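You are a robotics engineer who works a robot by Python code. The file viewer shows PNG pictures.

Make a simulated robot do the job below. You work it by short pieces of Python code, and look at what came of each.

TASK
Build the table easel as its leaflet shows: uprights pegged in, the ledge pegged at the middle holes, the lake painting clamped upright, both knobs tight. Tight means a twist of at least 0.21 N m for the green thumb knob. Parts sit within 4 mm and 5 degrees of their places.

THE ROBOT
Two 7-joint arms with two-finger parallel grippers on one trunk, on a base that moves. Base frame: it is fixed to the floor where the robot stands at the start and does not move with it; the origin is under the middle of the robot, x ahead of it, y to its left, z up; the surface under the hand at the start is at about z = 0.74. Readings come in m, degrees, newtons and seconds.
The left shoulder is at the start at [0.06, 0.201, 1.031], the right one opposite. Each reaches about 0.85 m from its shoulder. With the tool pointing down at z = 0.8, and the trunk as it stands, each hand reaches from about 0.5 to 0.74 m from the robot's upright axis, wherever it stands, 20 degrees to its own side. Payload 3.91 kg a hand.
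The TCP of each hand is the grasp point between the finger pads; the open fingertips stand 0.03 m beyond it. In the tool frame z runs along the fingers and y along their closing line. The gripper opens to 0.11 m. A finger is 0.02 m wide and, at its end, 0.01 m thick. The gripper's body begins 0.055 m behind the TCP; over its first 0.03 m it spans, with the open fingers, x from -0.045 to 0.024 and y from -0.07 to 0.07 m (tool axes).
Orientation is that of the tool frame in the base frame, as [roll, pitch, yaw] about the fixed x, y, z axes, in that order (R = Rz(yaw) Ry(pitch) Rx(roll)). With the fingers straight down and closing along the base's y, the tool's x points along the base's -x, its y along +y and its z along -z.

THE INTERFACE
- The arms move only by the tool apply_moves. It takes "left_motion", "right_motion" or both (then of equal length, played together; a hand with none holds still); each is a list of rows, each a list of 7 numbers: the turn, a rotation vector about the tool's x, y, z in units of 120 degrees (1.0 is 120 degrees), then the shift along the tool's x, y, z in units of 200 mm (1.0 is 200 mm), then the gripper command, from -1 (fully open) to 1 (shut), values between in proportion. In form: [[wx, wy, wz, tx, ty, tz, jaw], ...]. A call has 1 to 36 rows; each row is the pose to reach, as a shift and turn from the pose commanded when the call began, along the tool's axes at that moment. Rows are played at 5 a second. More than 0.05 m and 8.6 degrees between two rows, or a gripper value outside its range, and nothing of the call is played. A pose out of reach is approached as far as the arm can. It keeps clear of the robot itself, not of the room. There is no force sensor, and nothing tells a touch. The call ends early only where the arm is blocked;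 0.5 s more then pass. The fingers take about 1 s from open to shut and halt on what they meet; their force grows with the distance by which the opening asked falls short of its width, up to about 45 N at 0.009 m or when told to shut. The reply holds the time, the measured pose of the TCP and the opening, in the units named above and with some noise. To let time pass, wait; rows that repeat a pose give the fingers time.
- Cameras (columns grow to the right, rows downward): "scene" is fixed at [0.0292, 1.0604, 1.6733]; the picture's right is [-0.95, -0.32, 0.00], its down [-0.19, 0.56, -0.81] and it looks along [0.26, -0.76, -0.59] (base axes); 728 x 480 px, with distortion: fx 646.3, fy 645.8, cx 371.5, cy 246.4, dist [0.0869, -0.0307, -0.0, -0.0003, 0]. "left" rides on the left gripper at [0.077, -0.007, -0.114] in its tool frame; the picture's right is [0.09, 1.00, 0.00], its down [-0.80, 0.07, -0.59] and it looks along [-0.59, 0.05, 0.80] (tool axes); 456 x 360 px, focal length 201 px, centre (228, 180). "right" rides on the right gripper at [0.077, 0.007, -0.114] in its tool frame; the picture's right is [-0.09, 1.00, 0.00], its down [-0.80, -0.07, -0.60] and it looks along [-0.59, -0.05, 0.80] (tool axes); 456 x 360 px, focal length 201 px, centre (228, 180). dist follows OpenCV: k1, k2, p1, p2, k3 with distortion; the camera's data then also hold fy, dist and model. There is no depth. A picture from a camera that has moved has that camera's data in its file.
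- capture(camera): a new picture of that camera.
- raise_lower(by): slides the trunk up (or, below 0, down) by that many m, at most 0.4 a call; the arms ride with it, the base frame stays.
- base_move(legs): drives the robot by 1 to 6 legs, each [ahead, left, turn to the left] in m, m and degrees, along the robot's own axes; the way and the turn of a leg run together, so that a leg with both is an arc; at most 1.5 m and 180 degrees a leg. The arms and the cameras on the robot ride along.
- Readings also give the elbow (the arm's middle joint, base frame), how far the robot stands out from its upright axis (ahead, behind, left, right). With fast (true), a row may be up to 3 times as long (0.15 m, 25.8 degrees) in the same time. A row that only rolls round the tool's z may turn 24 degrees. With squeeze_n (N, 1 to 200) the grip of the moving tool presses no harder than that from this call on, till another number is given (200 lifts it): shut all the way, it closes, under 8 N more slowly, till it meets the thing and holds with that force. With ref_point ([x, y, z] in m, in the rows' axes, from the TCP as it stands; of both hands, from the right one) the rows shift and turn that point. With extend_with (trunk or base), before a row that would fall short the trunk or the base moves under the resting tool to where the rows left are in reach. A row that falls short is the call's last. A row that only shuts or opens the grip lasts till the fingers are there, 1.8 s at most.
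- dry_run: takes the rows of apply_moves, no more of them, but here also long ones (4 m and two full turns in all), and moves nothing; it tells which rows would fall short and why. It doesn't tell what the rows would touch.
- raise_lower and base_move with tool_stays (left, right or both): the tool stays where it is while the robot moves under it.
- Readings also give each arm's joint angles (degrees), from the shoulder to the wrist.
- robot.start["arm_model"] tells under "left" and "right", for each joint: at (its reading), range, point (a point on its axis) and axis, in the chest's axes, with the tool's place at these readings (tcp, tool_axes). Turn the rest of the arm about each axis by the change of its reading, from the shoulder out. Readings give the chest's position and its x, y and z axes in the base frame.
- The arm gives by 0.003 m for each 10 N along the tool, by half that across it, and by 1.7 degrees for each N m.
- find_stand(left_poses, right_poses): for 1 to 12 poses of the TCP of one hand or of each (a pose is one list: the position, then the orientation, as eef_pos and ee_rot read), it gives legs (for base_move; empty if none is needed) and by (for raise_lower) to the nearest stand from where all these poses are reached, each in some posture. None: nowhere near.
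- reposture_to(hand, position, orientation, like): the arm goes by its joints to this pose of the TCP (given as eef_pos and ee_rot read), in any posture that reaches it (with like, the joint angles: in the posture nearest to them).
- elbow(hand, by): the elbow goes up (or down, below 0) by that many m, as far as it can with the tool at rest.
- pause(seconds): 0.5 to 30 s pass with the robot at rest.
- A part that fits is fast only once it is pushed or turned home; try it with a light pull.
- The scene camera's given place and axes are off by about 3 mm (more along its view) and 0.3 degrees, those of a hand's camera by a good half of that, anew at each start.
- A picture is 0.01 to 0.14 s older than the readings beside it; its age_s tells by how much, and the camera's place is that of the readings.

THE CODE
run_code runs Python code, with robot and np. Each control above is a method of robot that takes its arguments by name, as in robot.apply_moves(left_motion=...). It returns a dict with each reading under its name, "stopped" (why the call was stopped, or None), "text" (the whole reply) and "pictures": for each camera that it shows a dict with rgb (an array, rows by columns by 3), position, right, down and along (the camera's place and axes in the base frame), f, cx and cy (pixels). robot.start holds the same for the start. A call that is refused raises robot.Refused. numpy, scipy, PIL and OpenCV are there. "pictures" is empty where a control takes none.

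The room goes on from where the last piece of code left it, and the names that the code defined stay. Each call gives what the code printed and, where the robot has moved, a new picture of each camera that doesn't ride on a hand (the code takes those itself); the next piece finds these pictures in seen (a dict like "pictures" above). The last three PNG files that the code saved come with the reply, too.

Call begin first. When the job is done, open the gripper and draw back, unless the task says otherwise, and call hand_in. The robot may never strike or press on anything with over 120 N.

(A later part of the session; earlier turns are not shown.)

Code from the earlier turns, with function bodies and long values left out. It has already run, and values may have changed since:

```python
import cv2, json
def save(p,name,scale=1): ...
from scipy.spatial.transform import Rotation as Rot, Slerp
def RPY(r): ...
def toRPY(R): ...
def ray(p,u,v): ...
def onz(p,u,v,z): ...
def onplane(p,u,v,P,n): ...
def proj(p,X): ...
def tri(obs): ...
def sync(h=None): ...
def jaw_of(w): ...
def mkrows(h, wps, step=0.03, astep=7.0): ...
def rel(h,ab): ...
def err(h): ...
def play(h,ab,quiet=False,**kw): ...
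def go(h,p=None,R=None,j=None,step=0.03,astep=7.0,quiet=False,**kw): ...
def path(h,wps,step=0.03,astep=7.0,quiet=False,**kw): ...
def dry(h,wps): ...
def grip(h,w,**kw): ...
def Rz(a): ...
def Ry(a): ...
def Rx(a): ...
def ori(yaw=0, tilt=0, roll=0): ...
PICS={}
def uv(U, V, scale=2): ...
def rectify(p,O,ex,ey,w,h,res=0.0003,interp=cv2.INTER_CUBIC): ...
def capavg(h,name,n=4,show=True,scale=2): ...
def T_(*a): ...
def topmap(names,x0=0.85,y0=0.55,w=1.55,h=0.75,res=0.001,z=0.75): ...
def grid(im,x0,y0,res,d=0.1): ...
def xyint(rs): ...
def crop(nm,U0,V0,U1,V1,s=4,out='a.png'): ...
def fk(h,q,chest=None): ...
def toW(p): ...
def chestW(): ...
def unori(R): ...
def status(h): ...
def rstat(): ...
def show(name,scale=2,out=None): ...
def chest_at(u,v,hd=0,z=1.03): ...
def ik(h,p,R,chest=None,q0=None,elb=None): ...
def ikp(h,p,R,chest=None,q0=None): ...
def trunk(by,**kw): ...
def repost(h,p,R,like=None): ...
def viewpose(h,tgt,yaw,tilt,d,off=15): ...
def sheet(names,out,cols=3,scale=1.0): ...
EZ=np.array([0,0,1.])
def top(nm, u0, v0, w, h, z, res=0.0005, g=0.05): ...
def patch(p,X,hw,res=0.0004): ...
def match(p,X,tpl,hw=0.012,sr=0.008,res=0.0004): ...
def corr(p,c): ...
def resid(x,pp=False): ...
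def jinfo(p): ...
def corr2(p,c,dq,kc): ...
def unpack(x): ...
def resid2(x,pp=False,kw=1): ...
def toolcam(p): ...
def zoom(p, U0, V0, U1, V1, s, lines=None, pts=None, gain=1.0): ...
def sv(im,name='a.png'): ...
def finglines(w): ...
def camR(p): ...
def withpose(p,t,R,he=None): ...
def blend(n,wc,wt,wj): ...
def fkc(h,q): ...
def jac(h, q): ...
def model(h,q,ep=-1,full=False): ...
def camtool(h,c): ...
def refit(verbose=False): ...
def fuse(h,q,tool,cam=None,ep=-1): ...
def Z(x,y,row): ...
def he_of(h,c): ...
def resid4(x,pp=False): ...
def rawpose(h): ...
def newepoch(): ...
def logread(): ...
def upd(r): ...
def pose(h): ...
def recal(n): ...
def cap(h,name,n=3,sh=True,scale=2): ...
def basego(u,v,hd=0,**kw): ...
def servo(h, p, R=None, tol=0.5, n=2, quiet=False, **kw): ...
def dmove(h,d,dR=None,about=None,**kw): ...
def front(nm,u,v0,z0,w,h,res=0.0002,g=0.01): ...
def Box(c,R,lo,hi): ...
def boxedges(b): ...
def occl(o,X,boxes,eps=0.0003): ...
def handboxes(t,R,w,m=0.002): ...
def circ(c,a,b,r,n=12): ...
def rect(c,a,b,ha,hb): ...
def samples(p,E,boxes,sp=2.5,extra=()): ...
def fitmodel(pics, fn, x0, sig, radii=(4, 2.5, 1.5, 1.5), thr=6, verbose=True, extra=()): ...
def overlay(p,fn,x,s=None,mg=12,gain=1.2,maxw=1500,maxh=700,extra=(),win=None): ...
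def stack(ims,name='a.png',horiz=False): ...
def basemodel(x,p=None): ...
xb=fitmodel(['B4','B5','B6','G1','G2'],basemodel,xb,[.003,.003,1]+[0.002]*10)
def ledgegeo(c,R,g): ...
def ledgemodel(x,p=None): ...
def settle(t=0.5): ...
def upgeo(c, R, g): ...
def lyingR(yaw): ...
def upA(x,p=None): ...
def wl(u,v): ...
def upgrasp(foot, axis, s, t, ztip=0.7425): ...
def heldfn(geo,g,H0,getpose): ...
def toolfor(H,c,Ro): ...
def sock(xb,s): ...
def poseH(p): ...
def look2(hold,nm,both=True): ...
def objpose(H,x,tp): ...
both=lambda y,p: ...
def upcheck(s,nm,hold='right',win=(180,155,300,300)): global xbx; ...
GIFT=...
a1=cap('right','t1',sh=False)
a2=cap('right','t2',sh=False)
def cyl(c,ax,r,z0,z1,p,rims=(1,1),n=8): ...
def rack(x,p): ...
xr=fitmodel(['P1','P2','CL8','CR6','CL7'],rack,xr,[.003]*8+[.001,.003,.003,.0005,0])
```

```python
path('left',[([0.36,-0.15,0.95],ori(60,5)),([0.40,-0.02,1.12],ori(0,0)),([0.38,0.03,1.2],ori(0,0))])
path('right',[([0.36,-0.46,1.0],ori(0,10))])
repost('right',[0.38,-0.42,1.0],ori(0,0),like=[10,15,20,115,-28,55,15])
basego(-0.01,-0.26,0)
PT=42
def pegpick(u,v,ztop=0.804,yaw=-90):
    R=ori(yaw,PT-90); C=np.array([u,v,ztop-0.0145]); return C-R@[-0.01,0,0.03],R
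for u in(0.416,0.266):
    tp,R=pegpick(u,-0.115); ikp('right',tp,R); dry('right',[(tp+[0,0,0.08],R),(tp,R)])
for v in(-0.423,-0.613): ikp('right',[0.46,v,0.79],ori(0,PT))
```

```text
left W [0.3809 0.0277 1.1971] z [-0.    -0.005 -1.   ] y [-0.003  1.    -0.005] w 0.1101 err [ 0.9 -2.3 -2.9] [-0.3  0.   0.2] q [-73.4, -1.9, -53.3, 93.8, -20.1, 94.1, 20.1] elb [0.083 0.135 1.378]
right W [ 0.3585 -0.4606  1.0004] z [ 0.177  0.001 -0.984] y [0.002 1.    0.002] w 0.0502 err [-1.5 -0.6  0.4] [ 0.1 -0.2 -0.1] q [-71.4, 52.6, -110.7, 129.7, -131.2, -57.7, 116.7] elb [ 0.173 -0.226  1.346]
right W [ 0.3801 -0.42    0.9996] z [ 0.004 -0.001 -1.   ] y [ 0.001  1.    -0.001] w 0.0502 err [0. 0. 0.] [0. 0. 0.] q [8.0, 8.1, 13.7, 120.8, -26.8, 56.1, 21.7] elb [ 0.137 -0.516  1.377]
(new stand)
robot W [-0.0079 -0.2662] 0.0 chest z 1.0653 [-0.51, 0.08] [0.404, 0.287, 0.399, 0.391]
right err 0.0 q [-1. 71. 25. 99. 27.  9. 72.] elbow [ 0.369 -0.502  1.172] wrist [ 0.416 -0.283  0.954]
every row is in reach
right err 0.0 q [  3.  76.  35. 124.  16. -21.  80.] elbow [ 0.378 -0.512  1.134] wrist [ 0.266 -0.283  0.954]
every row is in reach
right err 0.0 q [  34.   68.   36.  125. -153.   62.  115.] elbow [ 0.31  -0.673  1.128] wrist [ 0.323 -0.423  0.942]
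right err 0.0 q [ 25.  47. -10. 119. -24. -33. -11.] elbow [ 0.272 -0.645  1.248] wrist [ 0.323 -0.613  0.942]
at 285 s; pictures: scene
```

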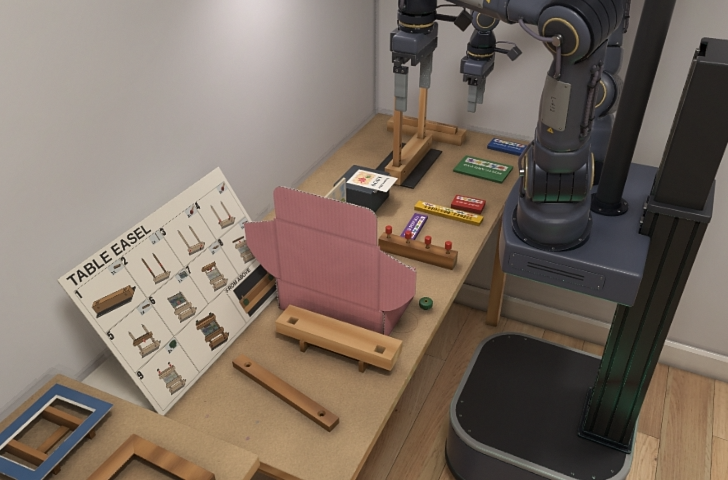

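```python
grip('right',0.032,quiet=True)
tp,R=pegpick(0.4163,-0.1145)
path('right',[([0.40,-0.28,0.98],ori(-60,-15)),(tp+[0,0,0.08],R)])
servo('right',tp+[0,0,0.03],R)
p=cap('right','Q1')
def onepeg(x,p):
    ax=np.array([x[3],x[4],1.0]); c=np.array(x[:3]); return cyl(c,ax,0.0075,-0.0155,-0.0005,p),[]
xp=fitmodel(['Q1'],onepeg,[0.4163,-0.1145,0.804,0,0],[.002,.002,0,0,0]); print(xp)
stack([overlay('Q1',onepeg,xp,s=10,mg=25)])
```

```text
right W [ 0.4167 -0.1293  0.8964] z [-0.003  0.743 -0.669] y [1.    0.004 0.   ] w 0.0319 err [ 0.4  0.8 -0.6] [-0.  -0.   0.2] q [-3.1, 59.5, 28.0, 101.8, 12.0, 13.9, 94.7] elb [ 0.342 -0.511  1.232]
right W [ 0.4151 -0.1289  0.8484] z [ 0.003  0.742 -0.67 ] y [ 1.    -0.004  0.001] w 0.0319 err [-0.4  0.7  0.6] [-0.2 -0.1 -0.2] q [-0.5, 66.7, 28.0, 100.8, 10.8, 9.4, 90.5] elb [ 0.361 -0.512  1.19 ]
fit n/med [(22, 0.43)]
[ 0.4173 -0.1145  0.804   0.      0.    ]
at 292 s; pictures: scene, Q1.png, a.png
```

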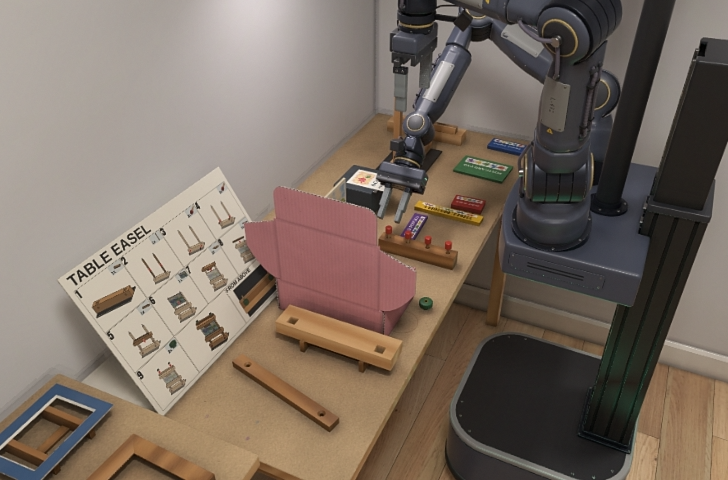

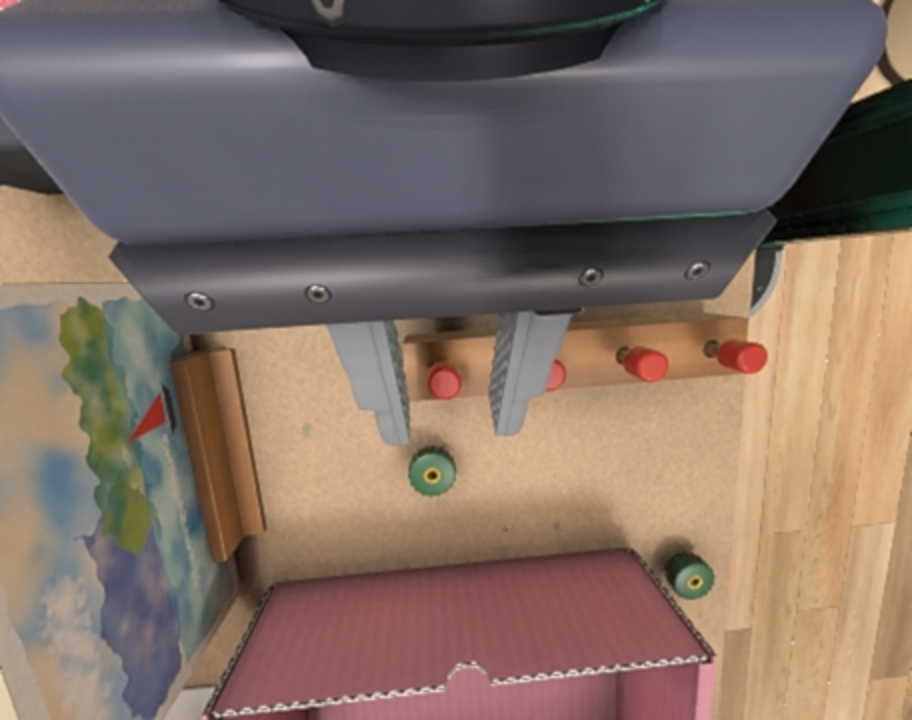

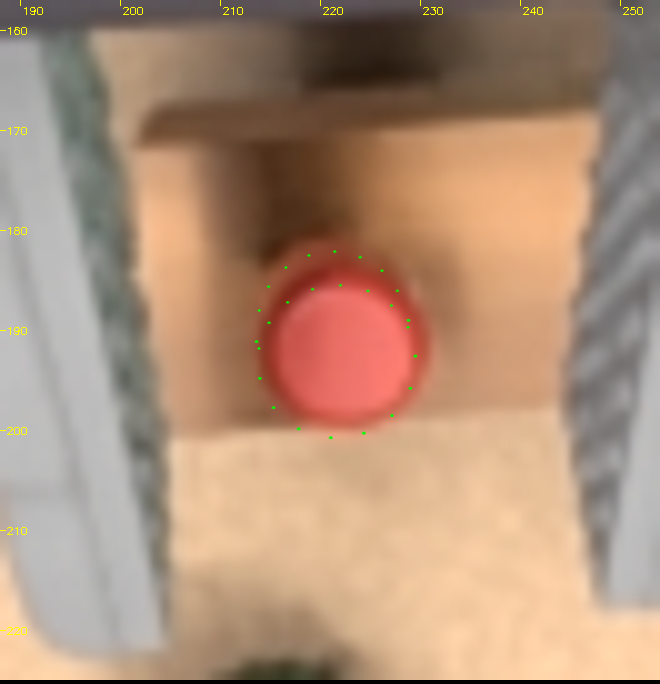

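```python
tp,R=pegpick(0.4167,-0.115)
d=tp-pose('right')[0]; dmove('right',d,step=0.008)
grip('right',0.0,squeeze_n=200)
p=cap('right','Q2',sh=False); t,Rt=p['tool']
PEG=(Rt.T@(np.array([t[0],-0.115,0.804])-t),Rt.T@np.array([0,0,-1.])); print(PEG)
dmove('right',[0,0,0.05],step=0.005)
cap('right','Q3')
dmove('right',[0,0,0.06],quiet=True)
path('right',[([0.41,-0.28,0.97],ori(-50,0)),([0.42,-0.34,0.94],ori(0,PT))])
path('left',[([0.43,-0.08,1.08],ori(-60,20)),([0.455,-0.22,0.96],ori(-90,55))])
a,b=look2('right','Q4'); show('Q4x')
```

```text
right W [ 0.4169 -0.1295  0.8173] z [ 0.003  0.742 -0.67 ] y [ 1.    -0.003  0.001] w 0.0319 err [0.1 1.3 1. ] [-0.2 -0.1 -0.2] q [1.3, 71.6, 27.9, 98.9, 9.6, 7.8, 87.8] elb [ 0.372 -0.511  1.163]
right W [ 0.4175 -0.1305  0.8175] z [-0.004  0.742 -0.671] y [ 1.     0.004 -0.001] w 0.0143 err [0.7 0.3 1.2] [-0.2 -0.   0.2] q [1.3, 71.5, 27.8, 98.6, 9.5, 8.6, 87.7] elb [ 0.37  -0.514  1.164]
(array([0.0005, 0.0001, 0.0208]), array([-0.7418,  0.0006,  0.6707]))
right W [ 0.4172 -0.1297  0.8659] z [-0.004  0.741 -0.671] y [ 1.     0.004 -0.001] w 0.0143 err [ 0.3  1.1 -0.4] [-0.3 -0.   0.2] q [-1.7, 63.9, 27.6, 100.9, 12.4, 11.7, 90.9] elb [ 0.353 -0.508  1.206]
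right W [ 0.4204 -0.3404  0.9406] z [ 0.669 -0.003 -0.743] y [ 0.001  1.    -0.003] w 0.0143 err [ 0.4 -0.4  0.6] [-0.2  0.  -0.1] q [-44.7, 34.3, -17.8, 132.0, -118.9, 29.2, 140.0] elb [ 0.186 -0.437  1.373]
left W [ 0.454  -0.2214  0.9595] z [ 0.003 -0.82  -0.572] y [1.    0.001 0.004] w 0.1101 err [-1.  -1.4 -0.5] [-0.1 -0.2  0. ] q [-13.9, 40.6, -19.9, 103.9, 60.8, 58.2, -135.4] elb [ 0.262 -0.027  1.323]
at 306 s; pictures: scene, Q3.png, Q4x.png
```

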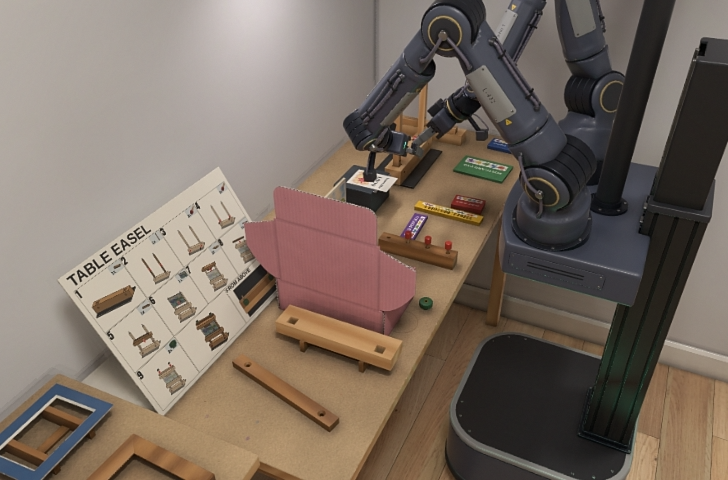

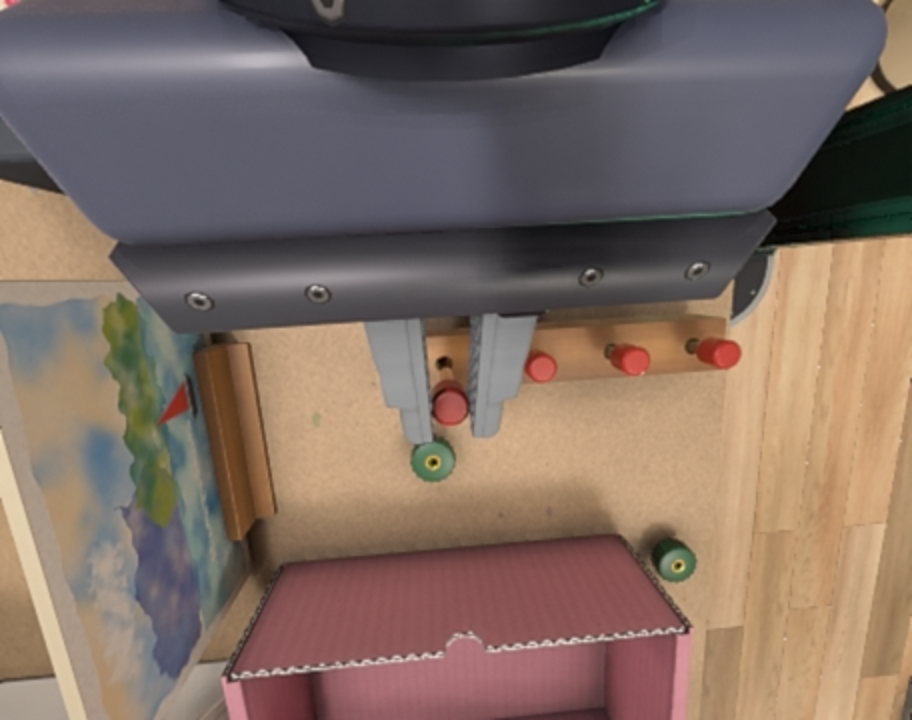

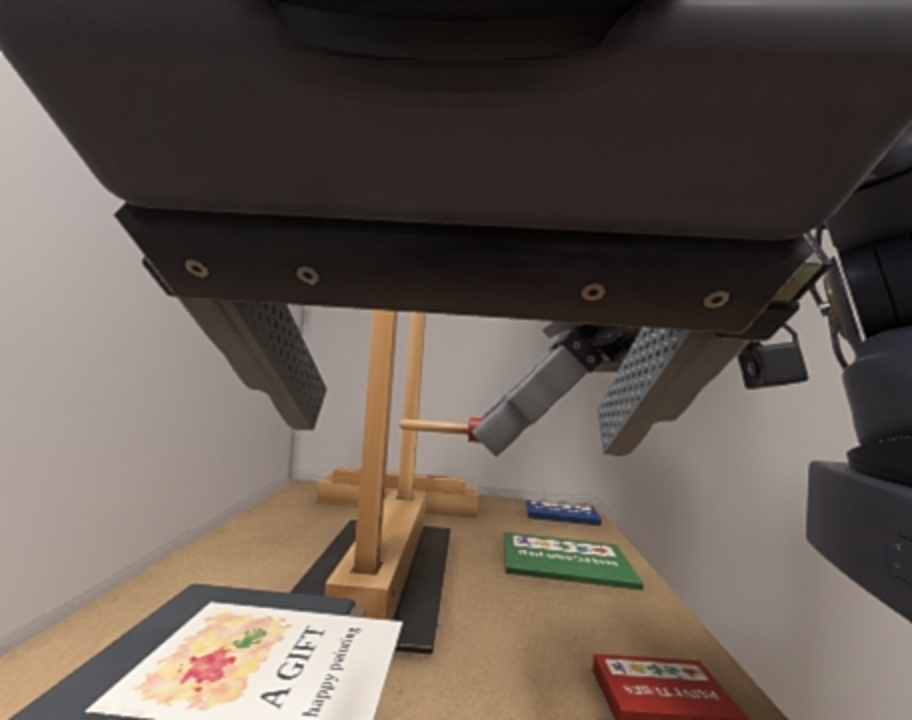

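```python
dmove('right',[-0.02,0.005,0])
a,b=look2('right','Q5')
def pegpose(x,tp,P=None):
    P=P or PEG; t,R=tp; d=Rot.from_rotvec(np.radians([0,x[3],0])).apply(P[1])+np.array([0,np.radians(x[4]),0]); d/=np.linalg.norm(d)
    n=np.cross([0,1,0],P[1])
    return t+R@(P[0]+P[1]*x[0]+n*x[1]+np.array([0,x[2],0])),R@d
def pegfn(x,p):
    c,d=pegpose(x,p['hp']); L=x[5]
    if p['cam']==p['holder']: return cyl(c,d,0.008,0.001,0.015,p,(1,0)),[]
    E=cyl(c,d,x[6],0.018,L-0.004,p,(0,0))+cyl(c,d,0.008,0.008,0.016,p,(0,1),n=4)
    n=np.cross(d,p['along']); n/=np.linalg.norm(n); E+=[(c+d*L+n*0.0015,c+d*L-n*0.0015)]*3
    return E,[]
a['holder']=b['holder']='right'; b['occ']=handboxes(*a['hp'],a['w'],m=0.0)
xq=fitmodel([b],pegfn,[0,0,0,0,0,0.062,0.0035],[.002,.002,0,2,0,0.005,0.0005]); print(xq)
stack([overlay(b,pegfn,xq,s=12,mg=20),overlay(a,pegfn,xq,s=12,mg=20)])
```

```text
right W [ 0.4019 -0.336   0.9413] z [ 0.669 -0.004 -0.743] y [ 0.001  1.    -0.004] w 0.0143 err [ 1.9 -1.   1.3] [-0.2  0.  -0.1] q [-46.4, 33.6, -16.2, 134.7, -117.5, 31.6, 141.4] elb [ 0.179 -0.436  1.379]
fit n/med [(39, 0.17)]
[ 0.0008 -0.0009  0.      0.9576  0.      0.0602  0.002 ]
at 307 s; pictures: scene, a.png
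```

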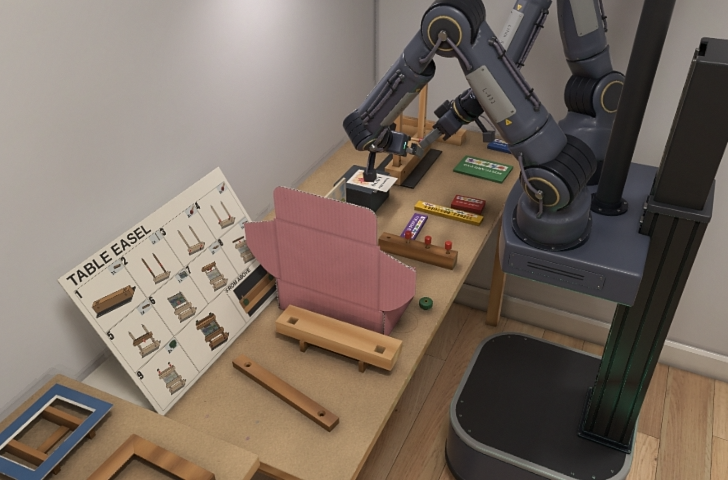

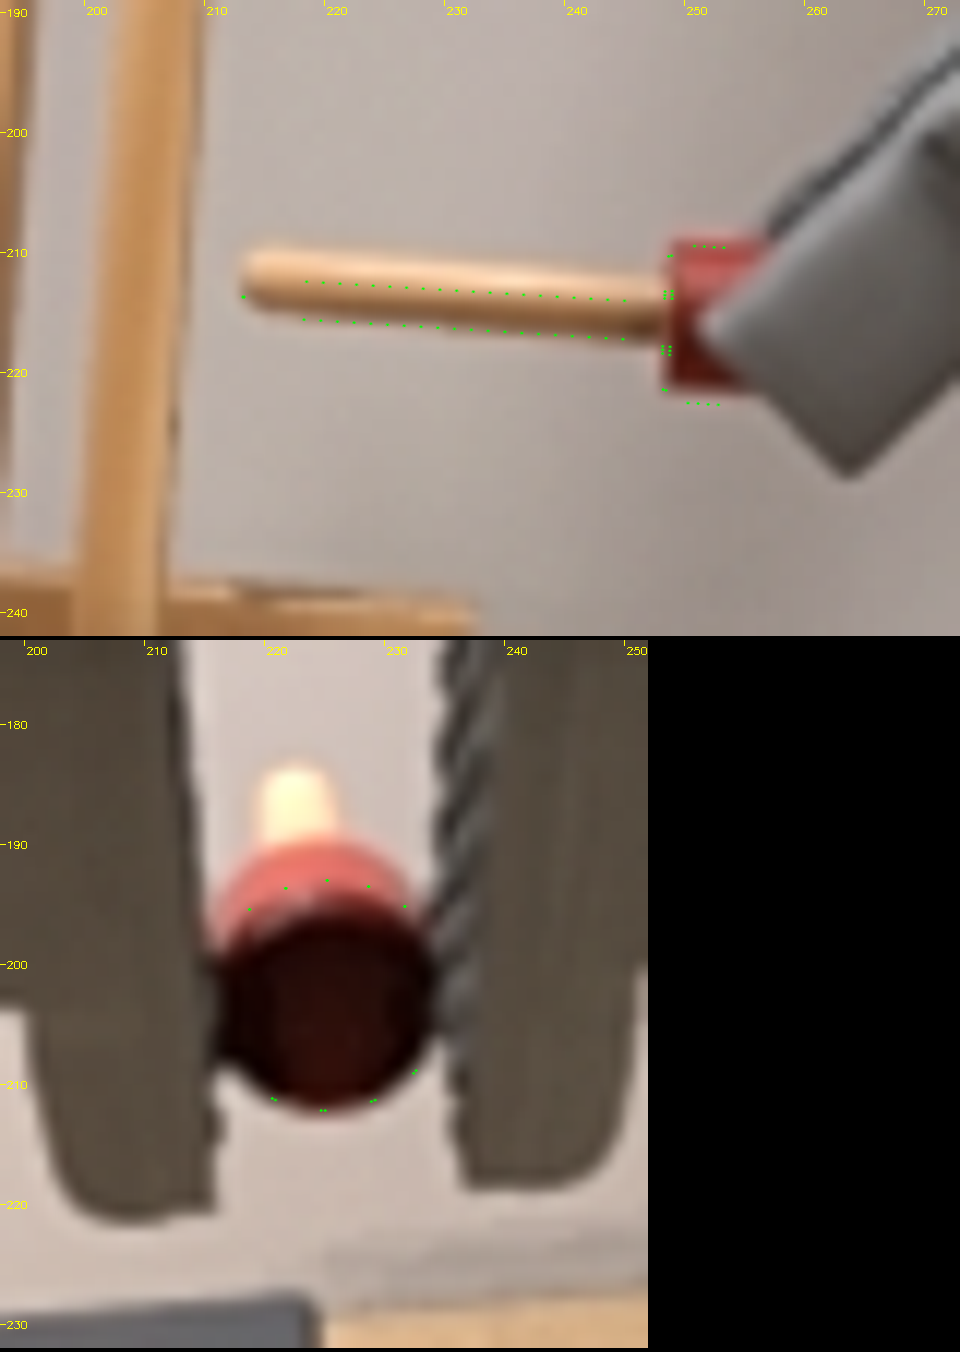

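```python
def arc(c,ax,r,z,p,a0,a1,n=4):
    # arc around the axis; angle 0 = towards the camera
    o=p['position']-c; op=o-ax*(o@ax); a=op/np.linalg.norm(op); b=np.cross(ax,a)
    P=[c+ax*z+r*(np.cos(t)*a+np.sin(t)*b) for t in np.radians(np.linspace(a0,a1,n+1))]; return list(zip(P[:-1],P[1:]))
def pegfn(x,p):
    c,d=pegpose(x,p['hp']); L=x[5]
    if p['cam']==p['holder']:
        return arc(c,d,0.0076,0.001,p,125,235,6)+arc(c,d,0.0076,0.0155,p,-50,50,6)+arc(c,d,0.0033,L-0.0012,p,-60,60,6)+cyl(c,d,0.0034,L-0.022,L-0.002,p,(0,0))*2,[]
    E=cyl(c,d,0.0034,0.018,L-0.004,p,(0,0))+cyl(c,d,0.0076,0.009,0.016,p,(0,1),n=4)
    n=np.cross(d,p['along']); n/=np.linalg.norm(n); E+=[(c+d*L+n*0.0015,c+d*L-n*0.0015)]*3
    return E,[]
def nomask(p):
    q=dict(p); q.pop('tool'); return q
for ps in([nomask(a)],[b],[nomask(a),b]):
    xq=fitmodel(ps,pegfn,[0.0005,0,0,0,0,0.0605,0],[.0007,.001,0.0005,1.5,1,0,0],radii=(1.5,1,0.75),thr=4); c,d=pegpose(xq,a['hp']); print(xq,'tip',c+d*0.0605,d)
stack([overlay(b,pegfn,xq,s=12,mg=10),overlay(nomask(a),pegfn,xq,s=12,mg=10)])
```

```text
fit n/med [(22, 0.09)]
[ 0.0005 -0.0005  0.0001  0.2998 -0.332   0.0605  0.    ] tip [ 0.4762 -0.3362  0.9254] [ 1.     -0.0063 -0.0073]
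fit n/med [(39, 0.06)]
[ 0.0008 -0.0015  0.     -0.1839 -0.219   0.0605  0.    ] tip [ 0.4764 -0.3361  0.927 ] [ 1.     -0.0043  0.0011]
fit n/med [(22, 0.1), (17, 0.37)]
[ 0.0006 -0.0006  0.      0.3233 -0.3262  0.0605  0.    ] tip [ 0.4762 -0.3362  0.9255] [ 1.     -0.0062 -0.0078]
at 307 s; pictures: a.png
```

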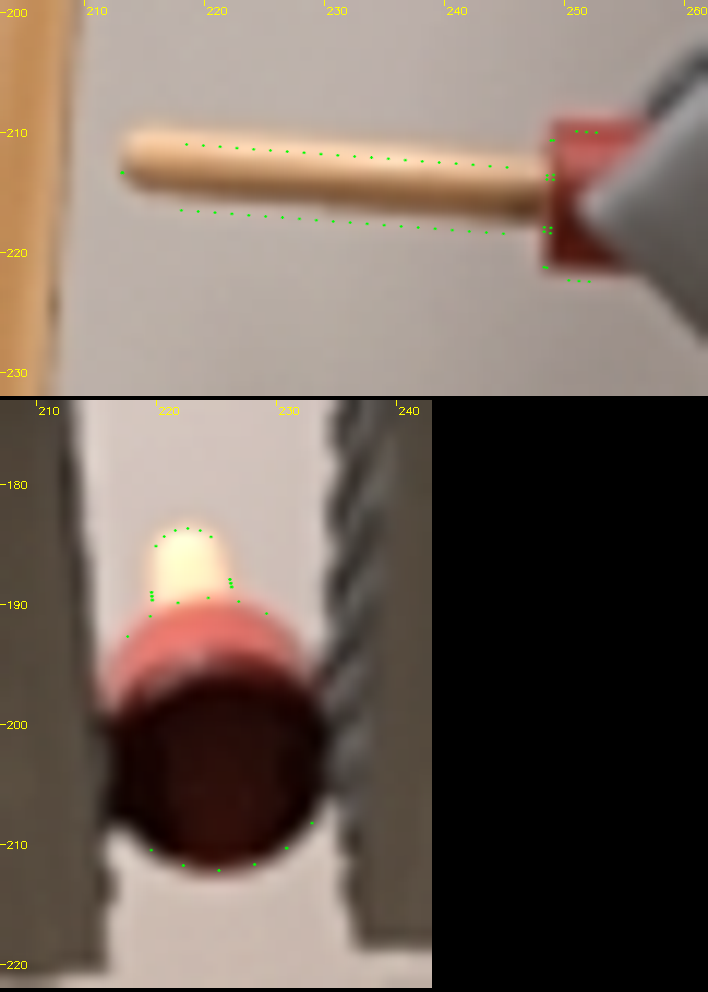

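```python
PL=0.0605
xq=fitmodel([nomask(a)],pegfn,[0.0007,0,0,0,0,PL,0],[0,.001,0.0005,1.5,1,0,0],radii=(1.5,1,0.75),thr=4)
def pegtool(xq,tip,dirn,Rnom):
    c,d=pegpose(xq,(np.zeros(3),Rnom)); dR=Rot.align_vectors([dirn],[d])[0].as_matrix(); R=dR@Rnom
    c,d=pegpose(xq,(np.zeros(3),R)); return np.array(tip)-(c+d*PL),R
def bhole(xb,s): R=Rz(xb[2]); return np.array([xb[0],xb[1],0.7745])+R[:,1]*s*0.095-R[:,0]*0.0243
def frame(x,p=None):
    # base with both uprights; x = u,v,yaw,dz
    R=Rz(x[2]); c=np.array([x[0],x[1],x[3]]); a,b=R[:,0],R[:,1]
    B=[Box(c,R,[-0.0243,-0.1248,0.7475],[0.0243,0.1248,0.792]),Box(c,R,[-0.065,-0.12,0.74],[0.0783,0.12,0.7475])]
    rr=rect(c+EZ*0.7475+a*0.00665,a,b,0.07165,0.12); E=boxedges(B[0])+rr[:2]+rr[3:]
    for s in(1,-1):
        B.append(Box(c+b*s*0.095,R,[-0.009,-0.009,0.76],[0.009,0.009,1.0365]))
        E+=[(c+b*(s*0.095+t*0.009)+a*k*0.009+EZ*0.795,c+b*(s*0.095+t*0.009)+a*k*0.009+EZ*0.88) for t in(1,-1) for k in(1,-1)]
        E+=circ(c+b*s*0.095-a*0.0238+EZ*0.7745,b,EZ,0.0043)
        for z in(0.8065,0.8305,0.8545): E+=circ(c+b*s*0.095-a*0.0085+EZ*z,b,EZ,0.0043)
    return E,B
xf=np.array([xb[0],xb[1],xb[2],0.0])
xf=fitmodel(['K1'],frame,xf,[.002,.002,.5,.001],extra=GIFT); print(xf)
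def holepos(xf,s,mid):
    R=Rz(xf[2]); return np.array([xf[0],xf[1],xf[3]+(0.8305 if mid else 0.7745)])+R[:,1]*s*0.095-R[:,0]*(0.009 if mid else 0.0243)
f_=Rz(xf[2])[:,0]
tp,R=pegtool(xq,holepos(xf,1,0)-f_*0.02,f_,ori(0,PT)); print(tp)
path('right',[([0.41,-0.423,0.88],R),(tp+[0,0,0.03],R)])
servo('right',tp,R)
go('left',[0.43,-0.225,0.89],ori(-85,40))
def pegcheck(s,mid,nm,refit_peg=False,left=True):
    global xf,xq
    if left: a,b=look2('right',nm); b['holder']='right'
    else: a=look2('right',nm,False)
    a['holder']='right'
    if refit_peg: xq=fitmodel([nomask(a)],pegfn,xq,[0,.0007,0.0005,1,0.7,0,0],radii=(1.5,1,0.75),thr=4,verbose=False); print('peg',xq)
    c,d=pegpose(xq,a['hp']); n=np.cross(d,EZ); n/=np.linalg.norm(n); Rp=np.array([d,-n,np.cross(d,-n)]).T
    pb=[Box(c,Rp,[0,-.009,-.009],[0.017,.009,.009]),Box(c,Rp,[0,-.0045,-.0045],[PL,.0045,.0045])]
    xf=fitmodel([a],frame,xf,[.001,.002,.3,.001],extra=GIFT+pb,radii=(3,2,1.5),verbose=False)
    o=c+d*PL-holepos(xf,s,mid); Rf=Rz(xf[2]); print('frame',xf,'tip-hole mm',(Rf.T@o*1000).round(1),'dir deg',np.degrees(Rf.T@d)[1:].round(2))
    both=lambda y,p:(pegfn(xq,p)[0]+frame(xf)[0],frame(xf)[1])
    ims=[]
    for p in([nomask(a),b] if left else [nomask(a)]):
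        q=np.array([456,360])-proj(p,[holepos(xf,s,mid)])[0]; U,V=int(q[0]),int(q[1])
        w=(U-35,V-35,U+35,V+45) if p['cam']=='right' else (U-20,V-35,U+65,V+35)
        ims.append(overlay(p,both,None,win=w,s=9))
    stack(ims,'a.png',True); return Rf.T@o
o=pegcheck(1,0,'Q6'); show('Q6o'); show('Q6x')
```

```text
fit n/med [(22, 0.09)]
fit n/med [(371, 0.29)]
[ 0.5283 -0.5185  0.6111  0.0004]
[ 0.4081 -0.425   0.7901]
right W [ 0.4066 -0.4254  0.8221] z [ 0.673  0.011 -0.739] y [-0.017  1.    -0.001] w 0.0143 err [-1.5 -0.4  2. ] [-0.   0.1  0.1] q [5.4, 52.2, 7.0, 137.2, -159.3, 56.3, 148.7] elb [ 0.316 -0.562  1.252]
right W [ 0.4067 -0.4262  0.7895] z [ 0.677  0.013 -0.735] y [-0.017  1.     0.002] w 0.0143 err [-2.6  0.4  0.4] [ 0.  -0.1  0.2] q [12.4, 60.1, 10.4, 134.5, -162.9, 62.0, 145.4] elb [ 0.337 -0.583  1.203]
left W [ 0.4288 -0.2271  0.885 ] z [ 0.056 -0.644 -0.763] y [ 0.996  0.09  -0.002] w 0.1101 err [-1.2 -2.1 -5. ] [-0.3  0.1  0.1] q [-20.3, 45.1, -21.7, 111.5, 64.4, 39.3, -136.4] elb [ 0.274 -0.059  1.319]
frame [ 0.5286 -0.5157 -1.3353  0.0016] tip-hole mm [-24.   -5.5  -2.2] dir deg [2.04 0.31]
at 312 s; pictures: scene, a.png, Q6o.png, Q6x.png
```

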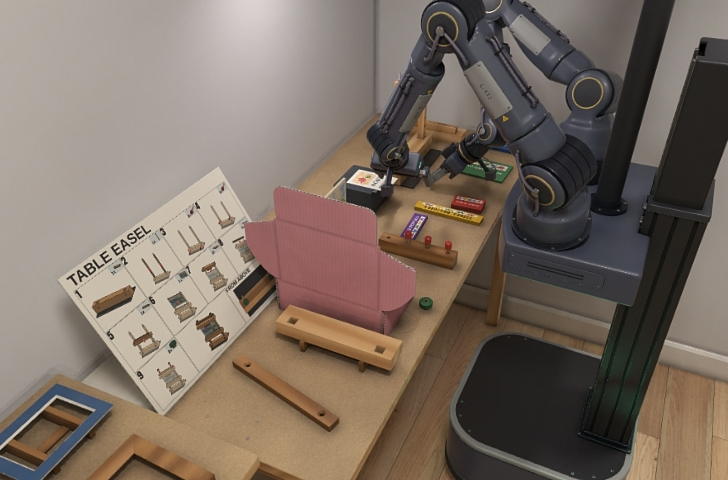

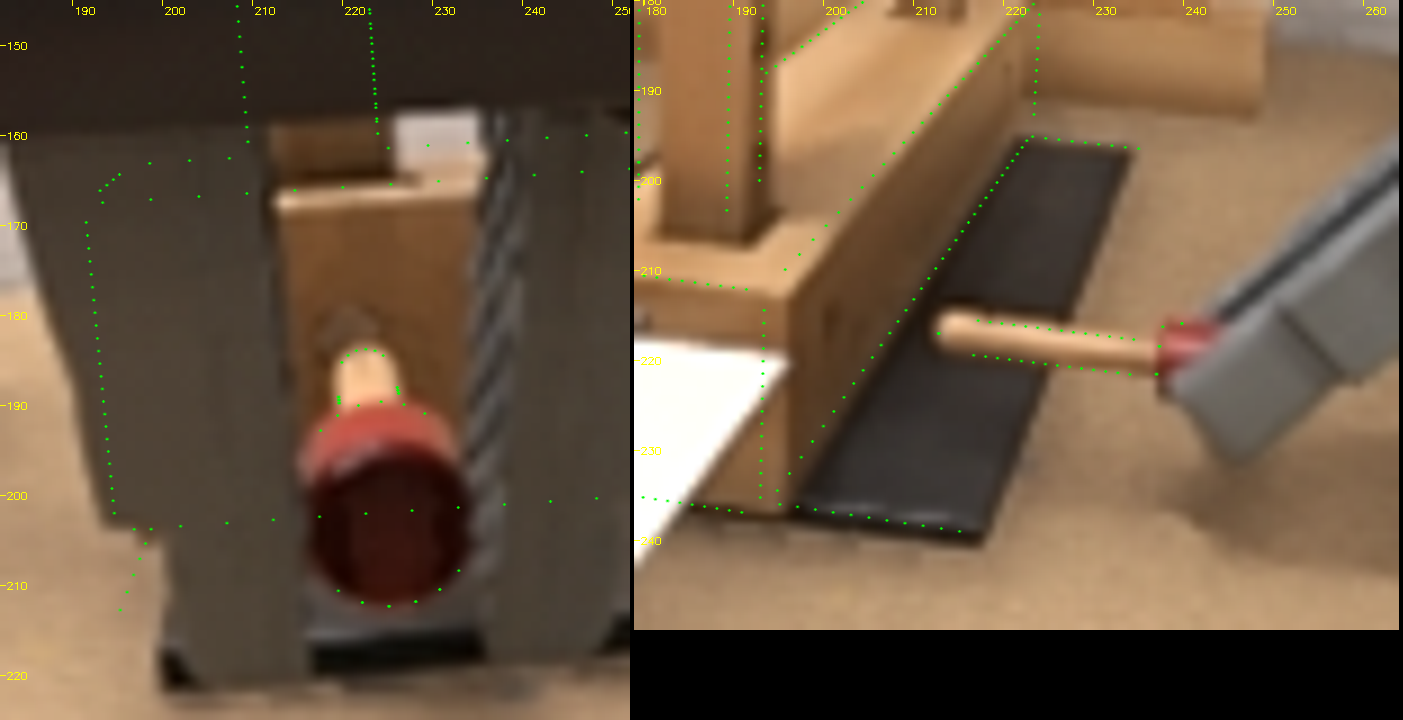

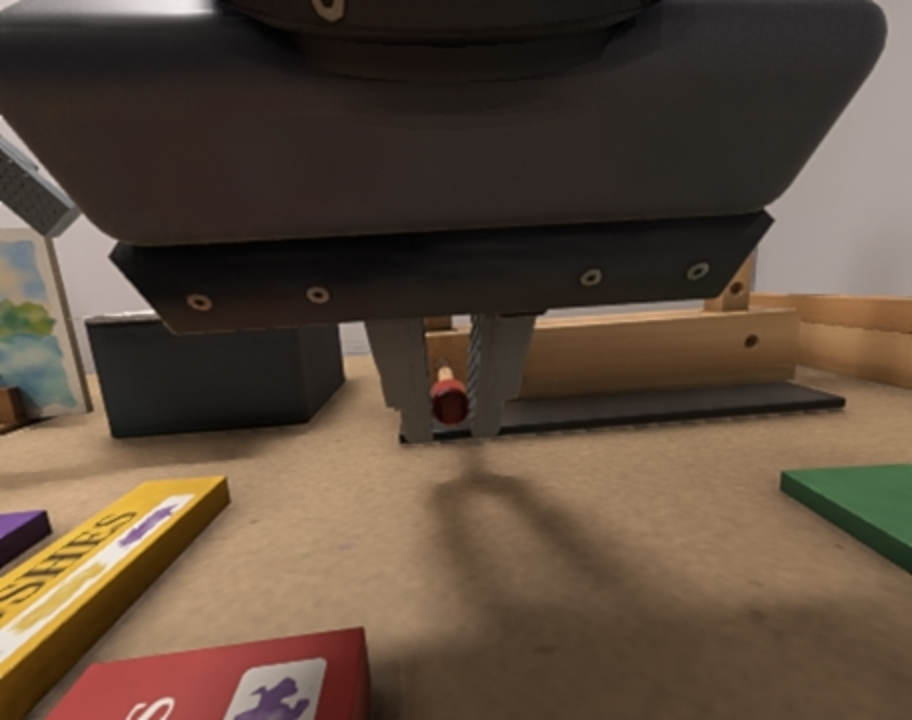

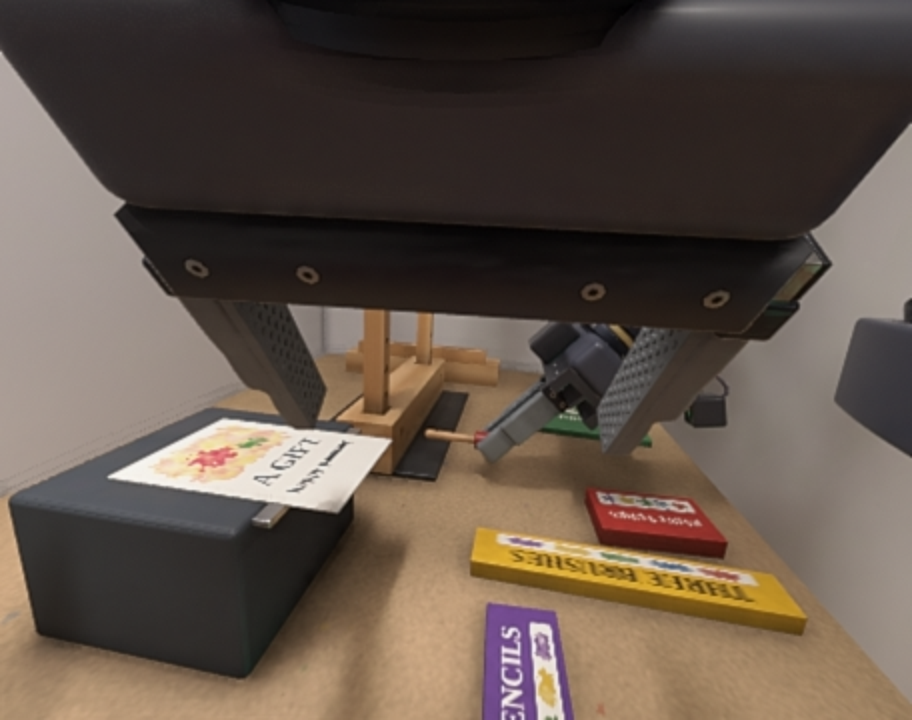

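```python
def handboxes(t,R,w,m=0.002):
    B=[Box(t,R,[-0.045-m,-0.075,-0.17],[0.0115+m,0.075,-0.055+m]),Box(t,R,[-0.045-m,-0.075,-0.17],[0.025+m,0.075,-0.075])]
    for s in(1,-1):
        a,b=sorted([s*(w/2-m+0.001),s*(w/2+0.011+m)]); B.append(Box(t,R,[-0.01-m,a,-0.06],[0.01+m,b,0.03+m]))
        a,b=sorted([s*(w/2+0.002),s*(w/2+0.02+m)]); B.append(Box(t,R,[-0.01-m,a,-0.06],[0.01+m,b,0.002+m]))
    return B
a,b=PICS['Q6o'],PICS['Q6x']
xf=np.array([0.5283,-0.5185,0.58,0.0004])
xf2=fitmodel([a,b],frame,xf,[.001,.001,.2,.001],extra=GIFT,radii=(2,1.5,1)); print(xf2)
def holeview(p,xf,s,mid,hw=0.02,res=0.0001,mark=None):
    H=holepos(xf,s,mid); R=Rz(xf[2]); im=rectify(p,H+R[:,1]*hw+EZ*hw,-R[:,1],-EZ,2*hw,2*hw,res)
    im=np.clip(im.astype(float)*1.7,0,255).astype(np.uint8); c=int(hw/res)
    for t in range(0,360,15): cv2.circle(im,(int(c+0.005/res*np.cos(np.radians(t))),int(c+0.005/res*np.sin(np.radians(t)))),1,(0,255,0),-1)
    for k in range(-15,16):
        L=12 if k%5==0 else 5; cv2.line(im,(c+int(k*0.001/res),0),(c+int(k*0.001/res),L),(255,255,0),1); cv2.line(im,(0,c+int(k*0.001/res)),(L,c+int(k*0.001/res)),(255,255,0),1)
    return im
stack([overlay(a,frame,xf2,s=4,extra=GIFT,win=(180,120,440,240)),np.hstack([holeview(a,xf2,1,0),holeview(a,xf2,-1,0)]),overlay(b,frame,xf2,s=5,extra=GIFT,win=(160,150,260,250))])
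c,d=pegpose(xq,a['hp']); print((c+d*PL-holepos(xf2,1,0))*1000,d)
```

```text
fit n/med [(113, 0.32), (166, 0.15)]
[ 0.5294 -0.519   0.4459 -0.0001]
[-21.9225  -0.9974  -0.4893] [0.9999 0.0122 0.0055]
at 312 s; pictures: a.png
```

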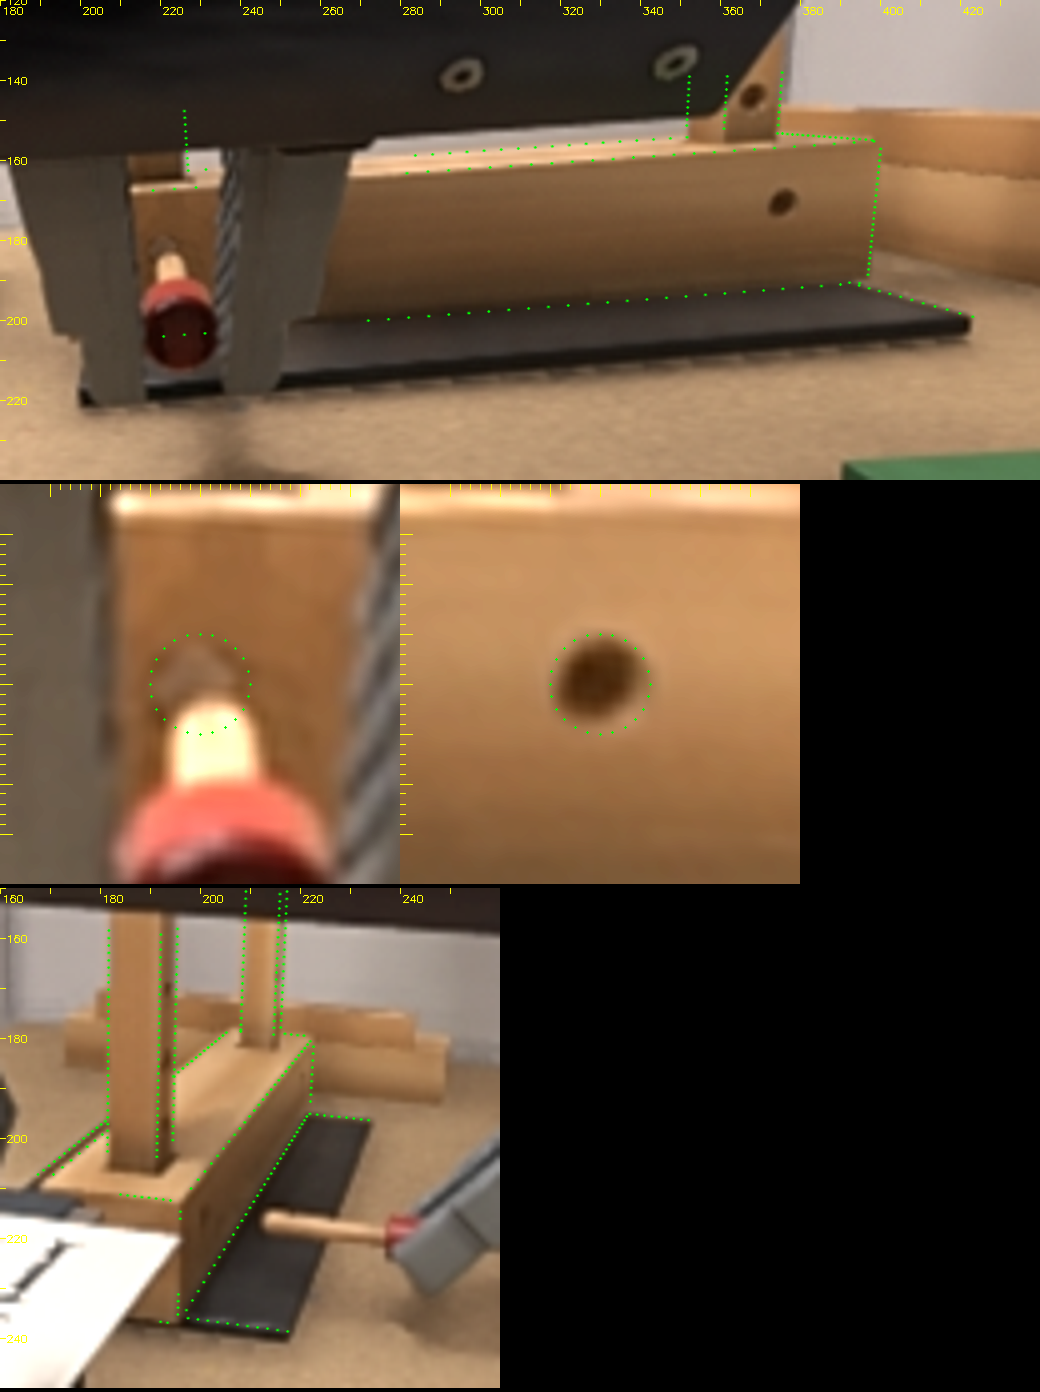

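```python
def handboxes(t,R,w,m=0.002):
    B=[Box(t,R,[-0.045-m,-0.075,-0.17],[0.0228,0.075,-0.055]),Box(t,R,[-0.045-m,-0.075,-0.17],[0.027,0.075,-0.075])]
    for s in(1,-1):
        a,b=sorted([s*(w/2-m+0.0015),s*(w/2+0.011+m)]); B.append(Box(t,R,[-0.01-m,a,-0.06],[0.01+m,b,0.03+m]))
        a,b=sorted([s*(w/2+0.002),s*(w/2+0.02+m)]); B.append(Box(t,R,[-0.01-m,a,-0.06],[0.01+m,b,0.002+m]))
    return B
def frame(x,p=None):
    R=Rz(x[2]); c=np.array([x[0],x[1],x[3]]); a,b=R[:,0],R[:,1]
    B=[Box(c,R,[-0.0243,-0.1248,0.7475],[0.0243,0.1248,0.792]),Box(c,R,[-0.065,-0.12,0.74],[0.0783,0.12,0.7475])]
    rr=rect(c+EZ*0.7475+a*0.00665,a,b,0.07165,0.12); E=boxedges(B[0])+rr[:2]+rr[3:]
    for s in(1,-1):
        B.append(Box(c+b*s*0.095,R,[-0.009,-0.009,0.76],[0.009,0.009,1.0365]))
        E+=[(c+b*(s*0.095+t*0.009)+a*k*0.009+EZ*0.795,c+b*(s*0.095+t*0.009)+a*k*0.009+EZ*0.88) for t in(1,-1) for k in(1,-1)]
    return E,B
def pegcheck(s,mid,nm,refit_peg=False,left=True,fitframe=True):
    global xf,xq
    if left: a,b=look2('right',nm); b['holder']='right'
    else: a=look2('right',nm,False)
    a['holder']='right'
    if refit_peg: xq=fitmodel([nomask(a)],pegfn,xq,[0,.0007,0.0005,1,0.7,0,0],radii=(1.5,1,0.75),thr=4,verbose=False); print('peg',xq)
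    c,d=pegpose(xq,a['hp']); n=np.cross(d,EZ); n/=np.linalg.norm(n); Rp=np.array([d,-n,np.cross(d,-n)]).T
    pb=[Box(c,Rp,[0,-.009,-.009],[0.017,.009,.009]),Box(c,Rp,[0,-.0045,-.0045],[PL,.0045,.0045])]
    if fitframe and left: xf=fitmodel([a,b],frame,xf,[.001,.001,.2,.001],extra=GIFT+pb,radii=(2.5,1.5,1),verbose=False)
    xl_=fitmodel([a],frame,xf,[0,.001,0,.001],extra=GIFT+pb,radii=(2,1.5,1),verbose=False)
    o=c+d*PL-holepos(xl_,s,mid); Rf=Rz(xf[2]); print('frame',xf,xl_[[1,3]],'tip-hole mm',(Rf.T@o*1000).round(1),'dir deg',np.degrees(Rf.T@d)[1:].round(2))
    ims=[holeview(a,xl_,s,mid,0.03)]
    if left:
        q=np.array([456,360])-proj(b,[holepos(xf,s,mid)])[0]; U,V=int(q[0]),int(q[1])
        ims.append(overlay(b,lambda y,p:(pegfn(xq,p)[0]+frame(xf)[0],frame(xf)[1]),None,win=(U-30,V-35,U+65,V+35),s=9,extra=GIFT))
    stack(ims,'a.png',True); return Rf.T@o
xf=xf2.copy()
dmove('right',[0.018,0.0016,0.0001],step=0.004)
o=pegcheck(1,0,'Q7')
```

```text
right W [ 0.4277 -0.425   0.7898] z [ 0.678  0.013 -0.735] y [-0.017  1.     0.002] w 0.0143 err [0.4 0.1 0.6] [ 0.  -0.1  0.3] q [12.1, 59.3, 10.7, 131.1, -161.6, 58.1, 143.9] elb [ 0.336 -0.584  1.208]
frame [ 0.5288 -0.5177  0.5416  0.0006] [-0.5178  0.0007] tip-hole mm [-1.2 -1.  -0.1] dir deg [0.14 0.29]
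at 314 s; pictures: scene, a.png
```

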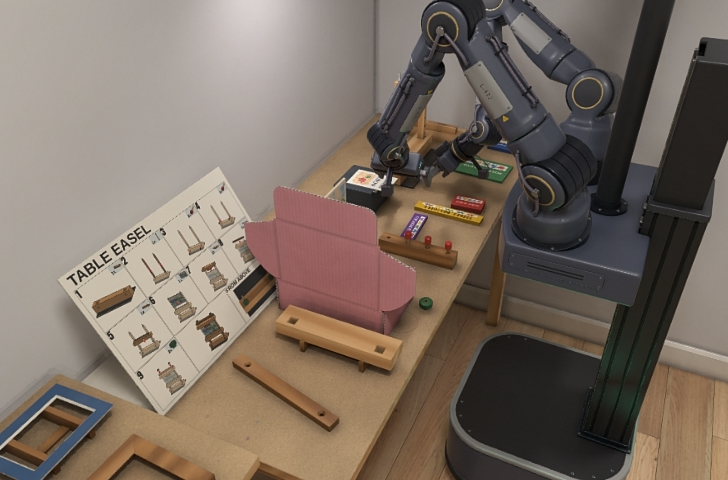

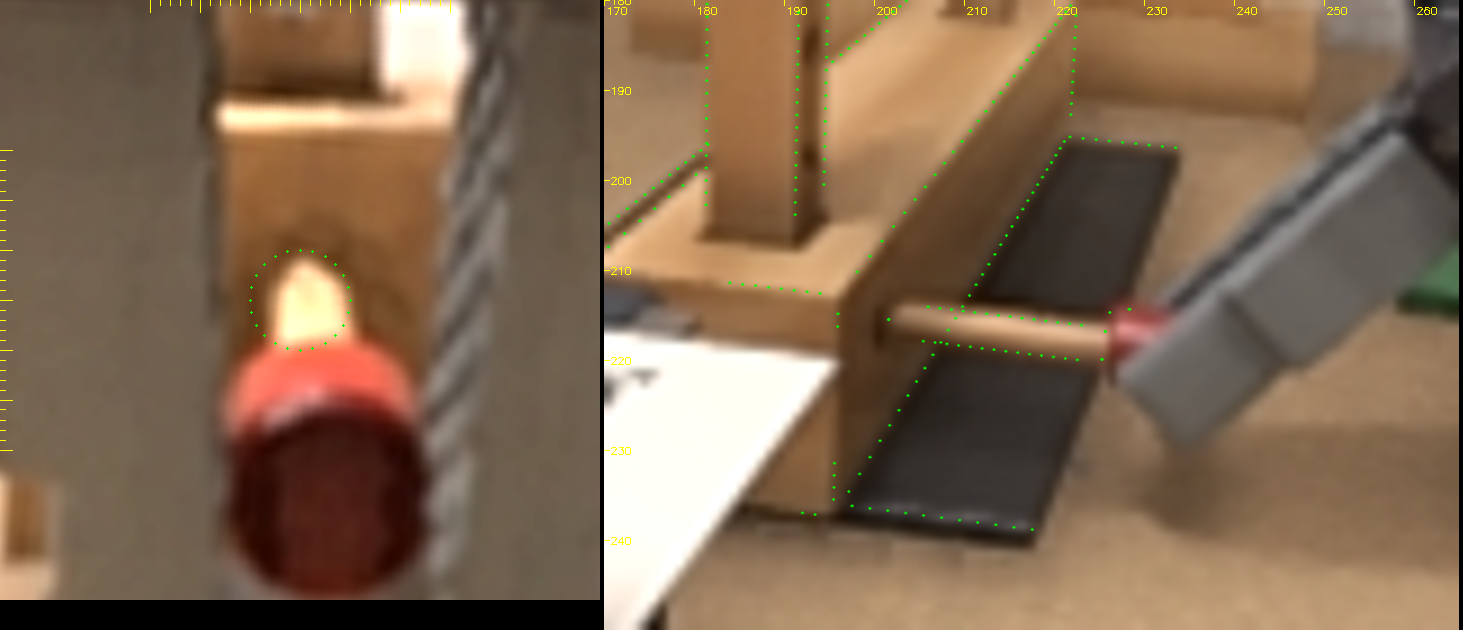

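```python
f_=Rz(xf[2])[:,0]
dmove('right',[0,0.0007,-0.0002],quiet=True)
dmove('right',f_*0.010,step=0.002)
o=pegcheck(1,0,'Q8')
```

```text
right W [ 0.4376 -0.4245  0.7899] z [ 0.677  0.012 -0.736] y [-0.016  1.     0.001] w 0.0143 err [ 0.3 -0.3  0.9] [-0.  -0.1  0.2] q [11.9, 59.0, 11.0, 129.3, -160.5, 56.2, 142.9] elb [ 0.334 -0.582  1.209]
frame [ 0.5288 -0.5181  0.5004  0.0004] [-0.5182  0.0005] tip-hole mm [ 8.7 -0.2 -0.3] dir deg [0.14 0.2 ]
at 316 s; pictures: scene, a.png
```

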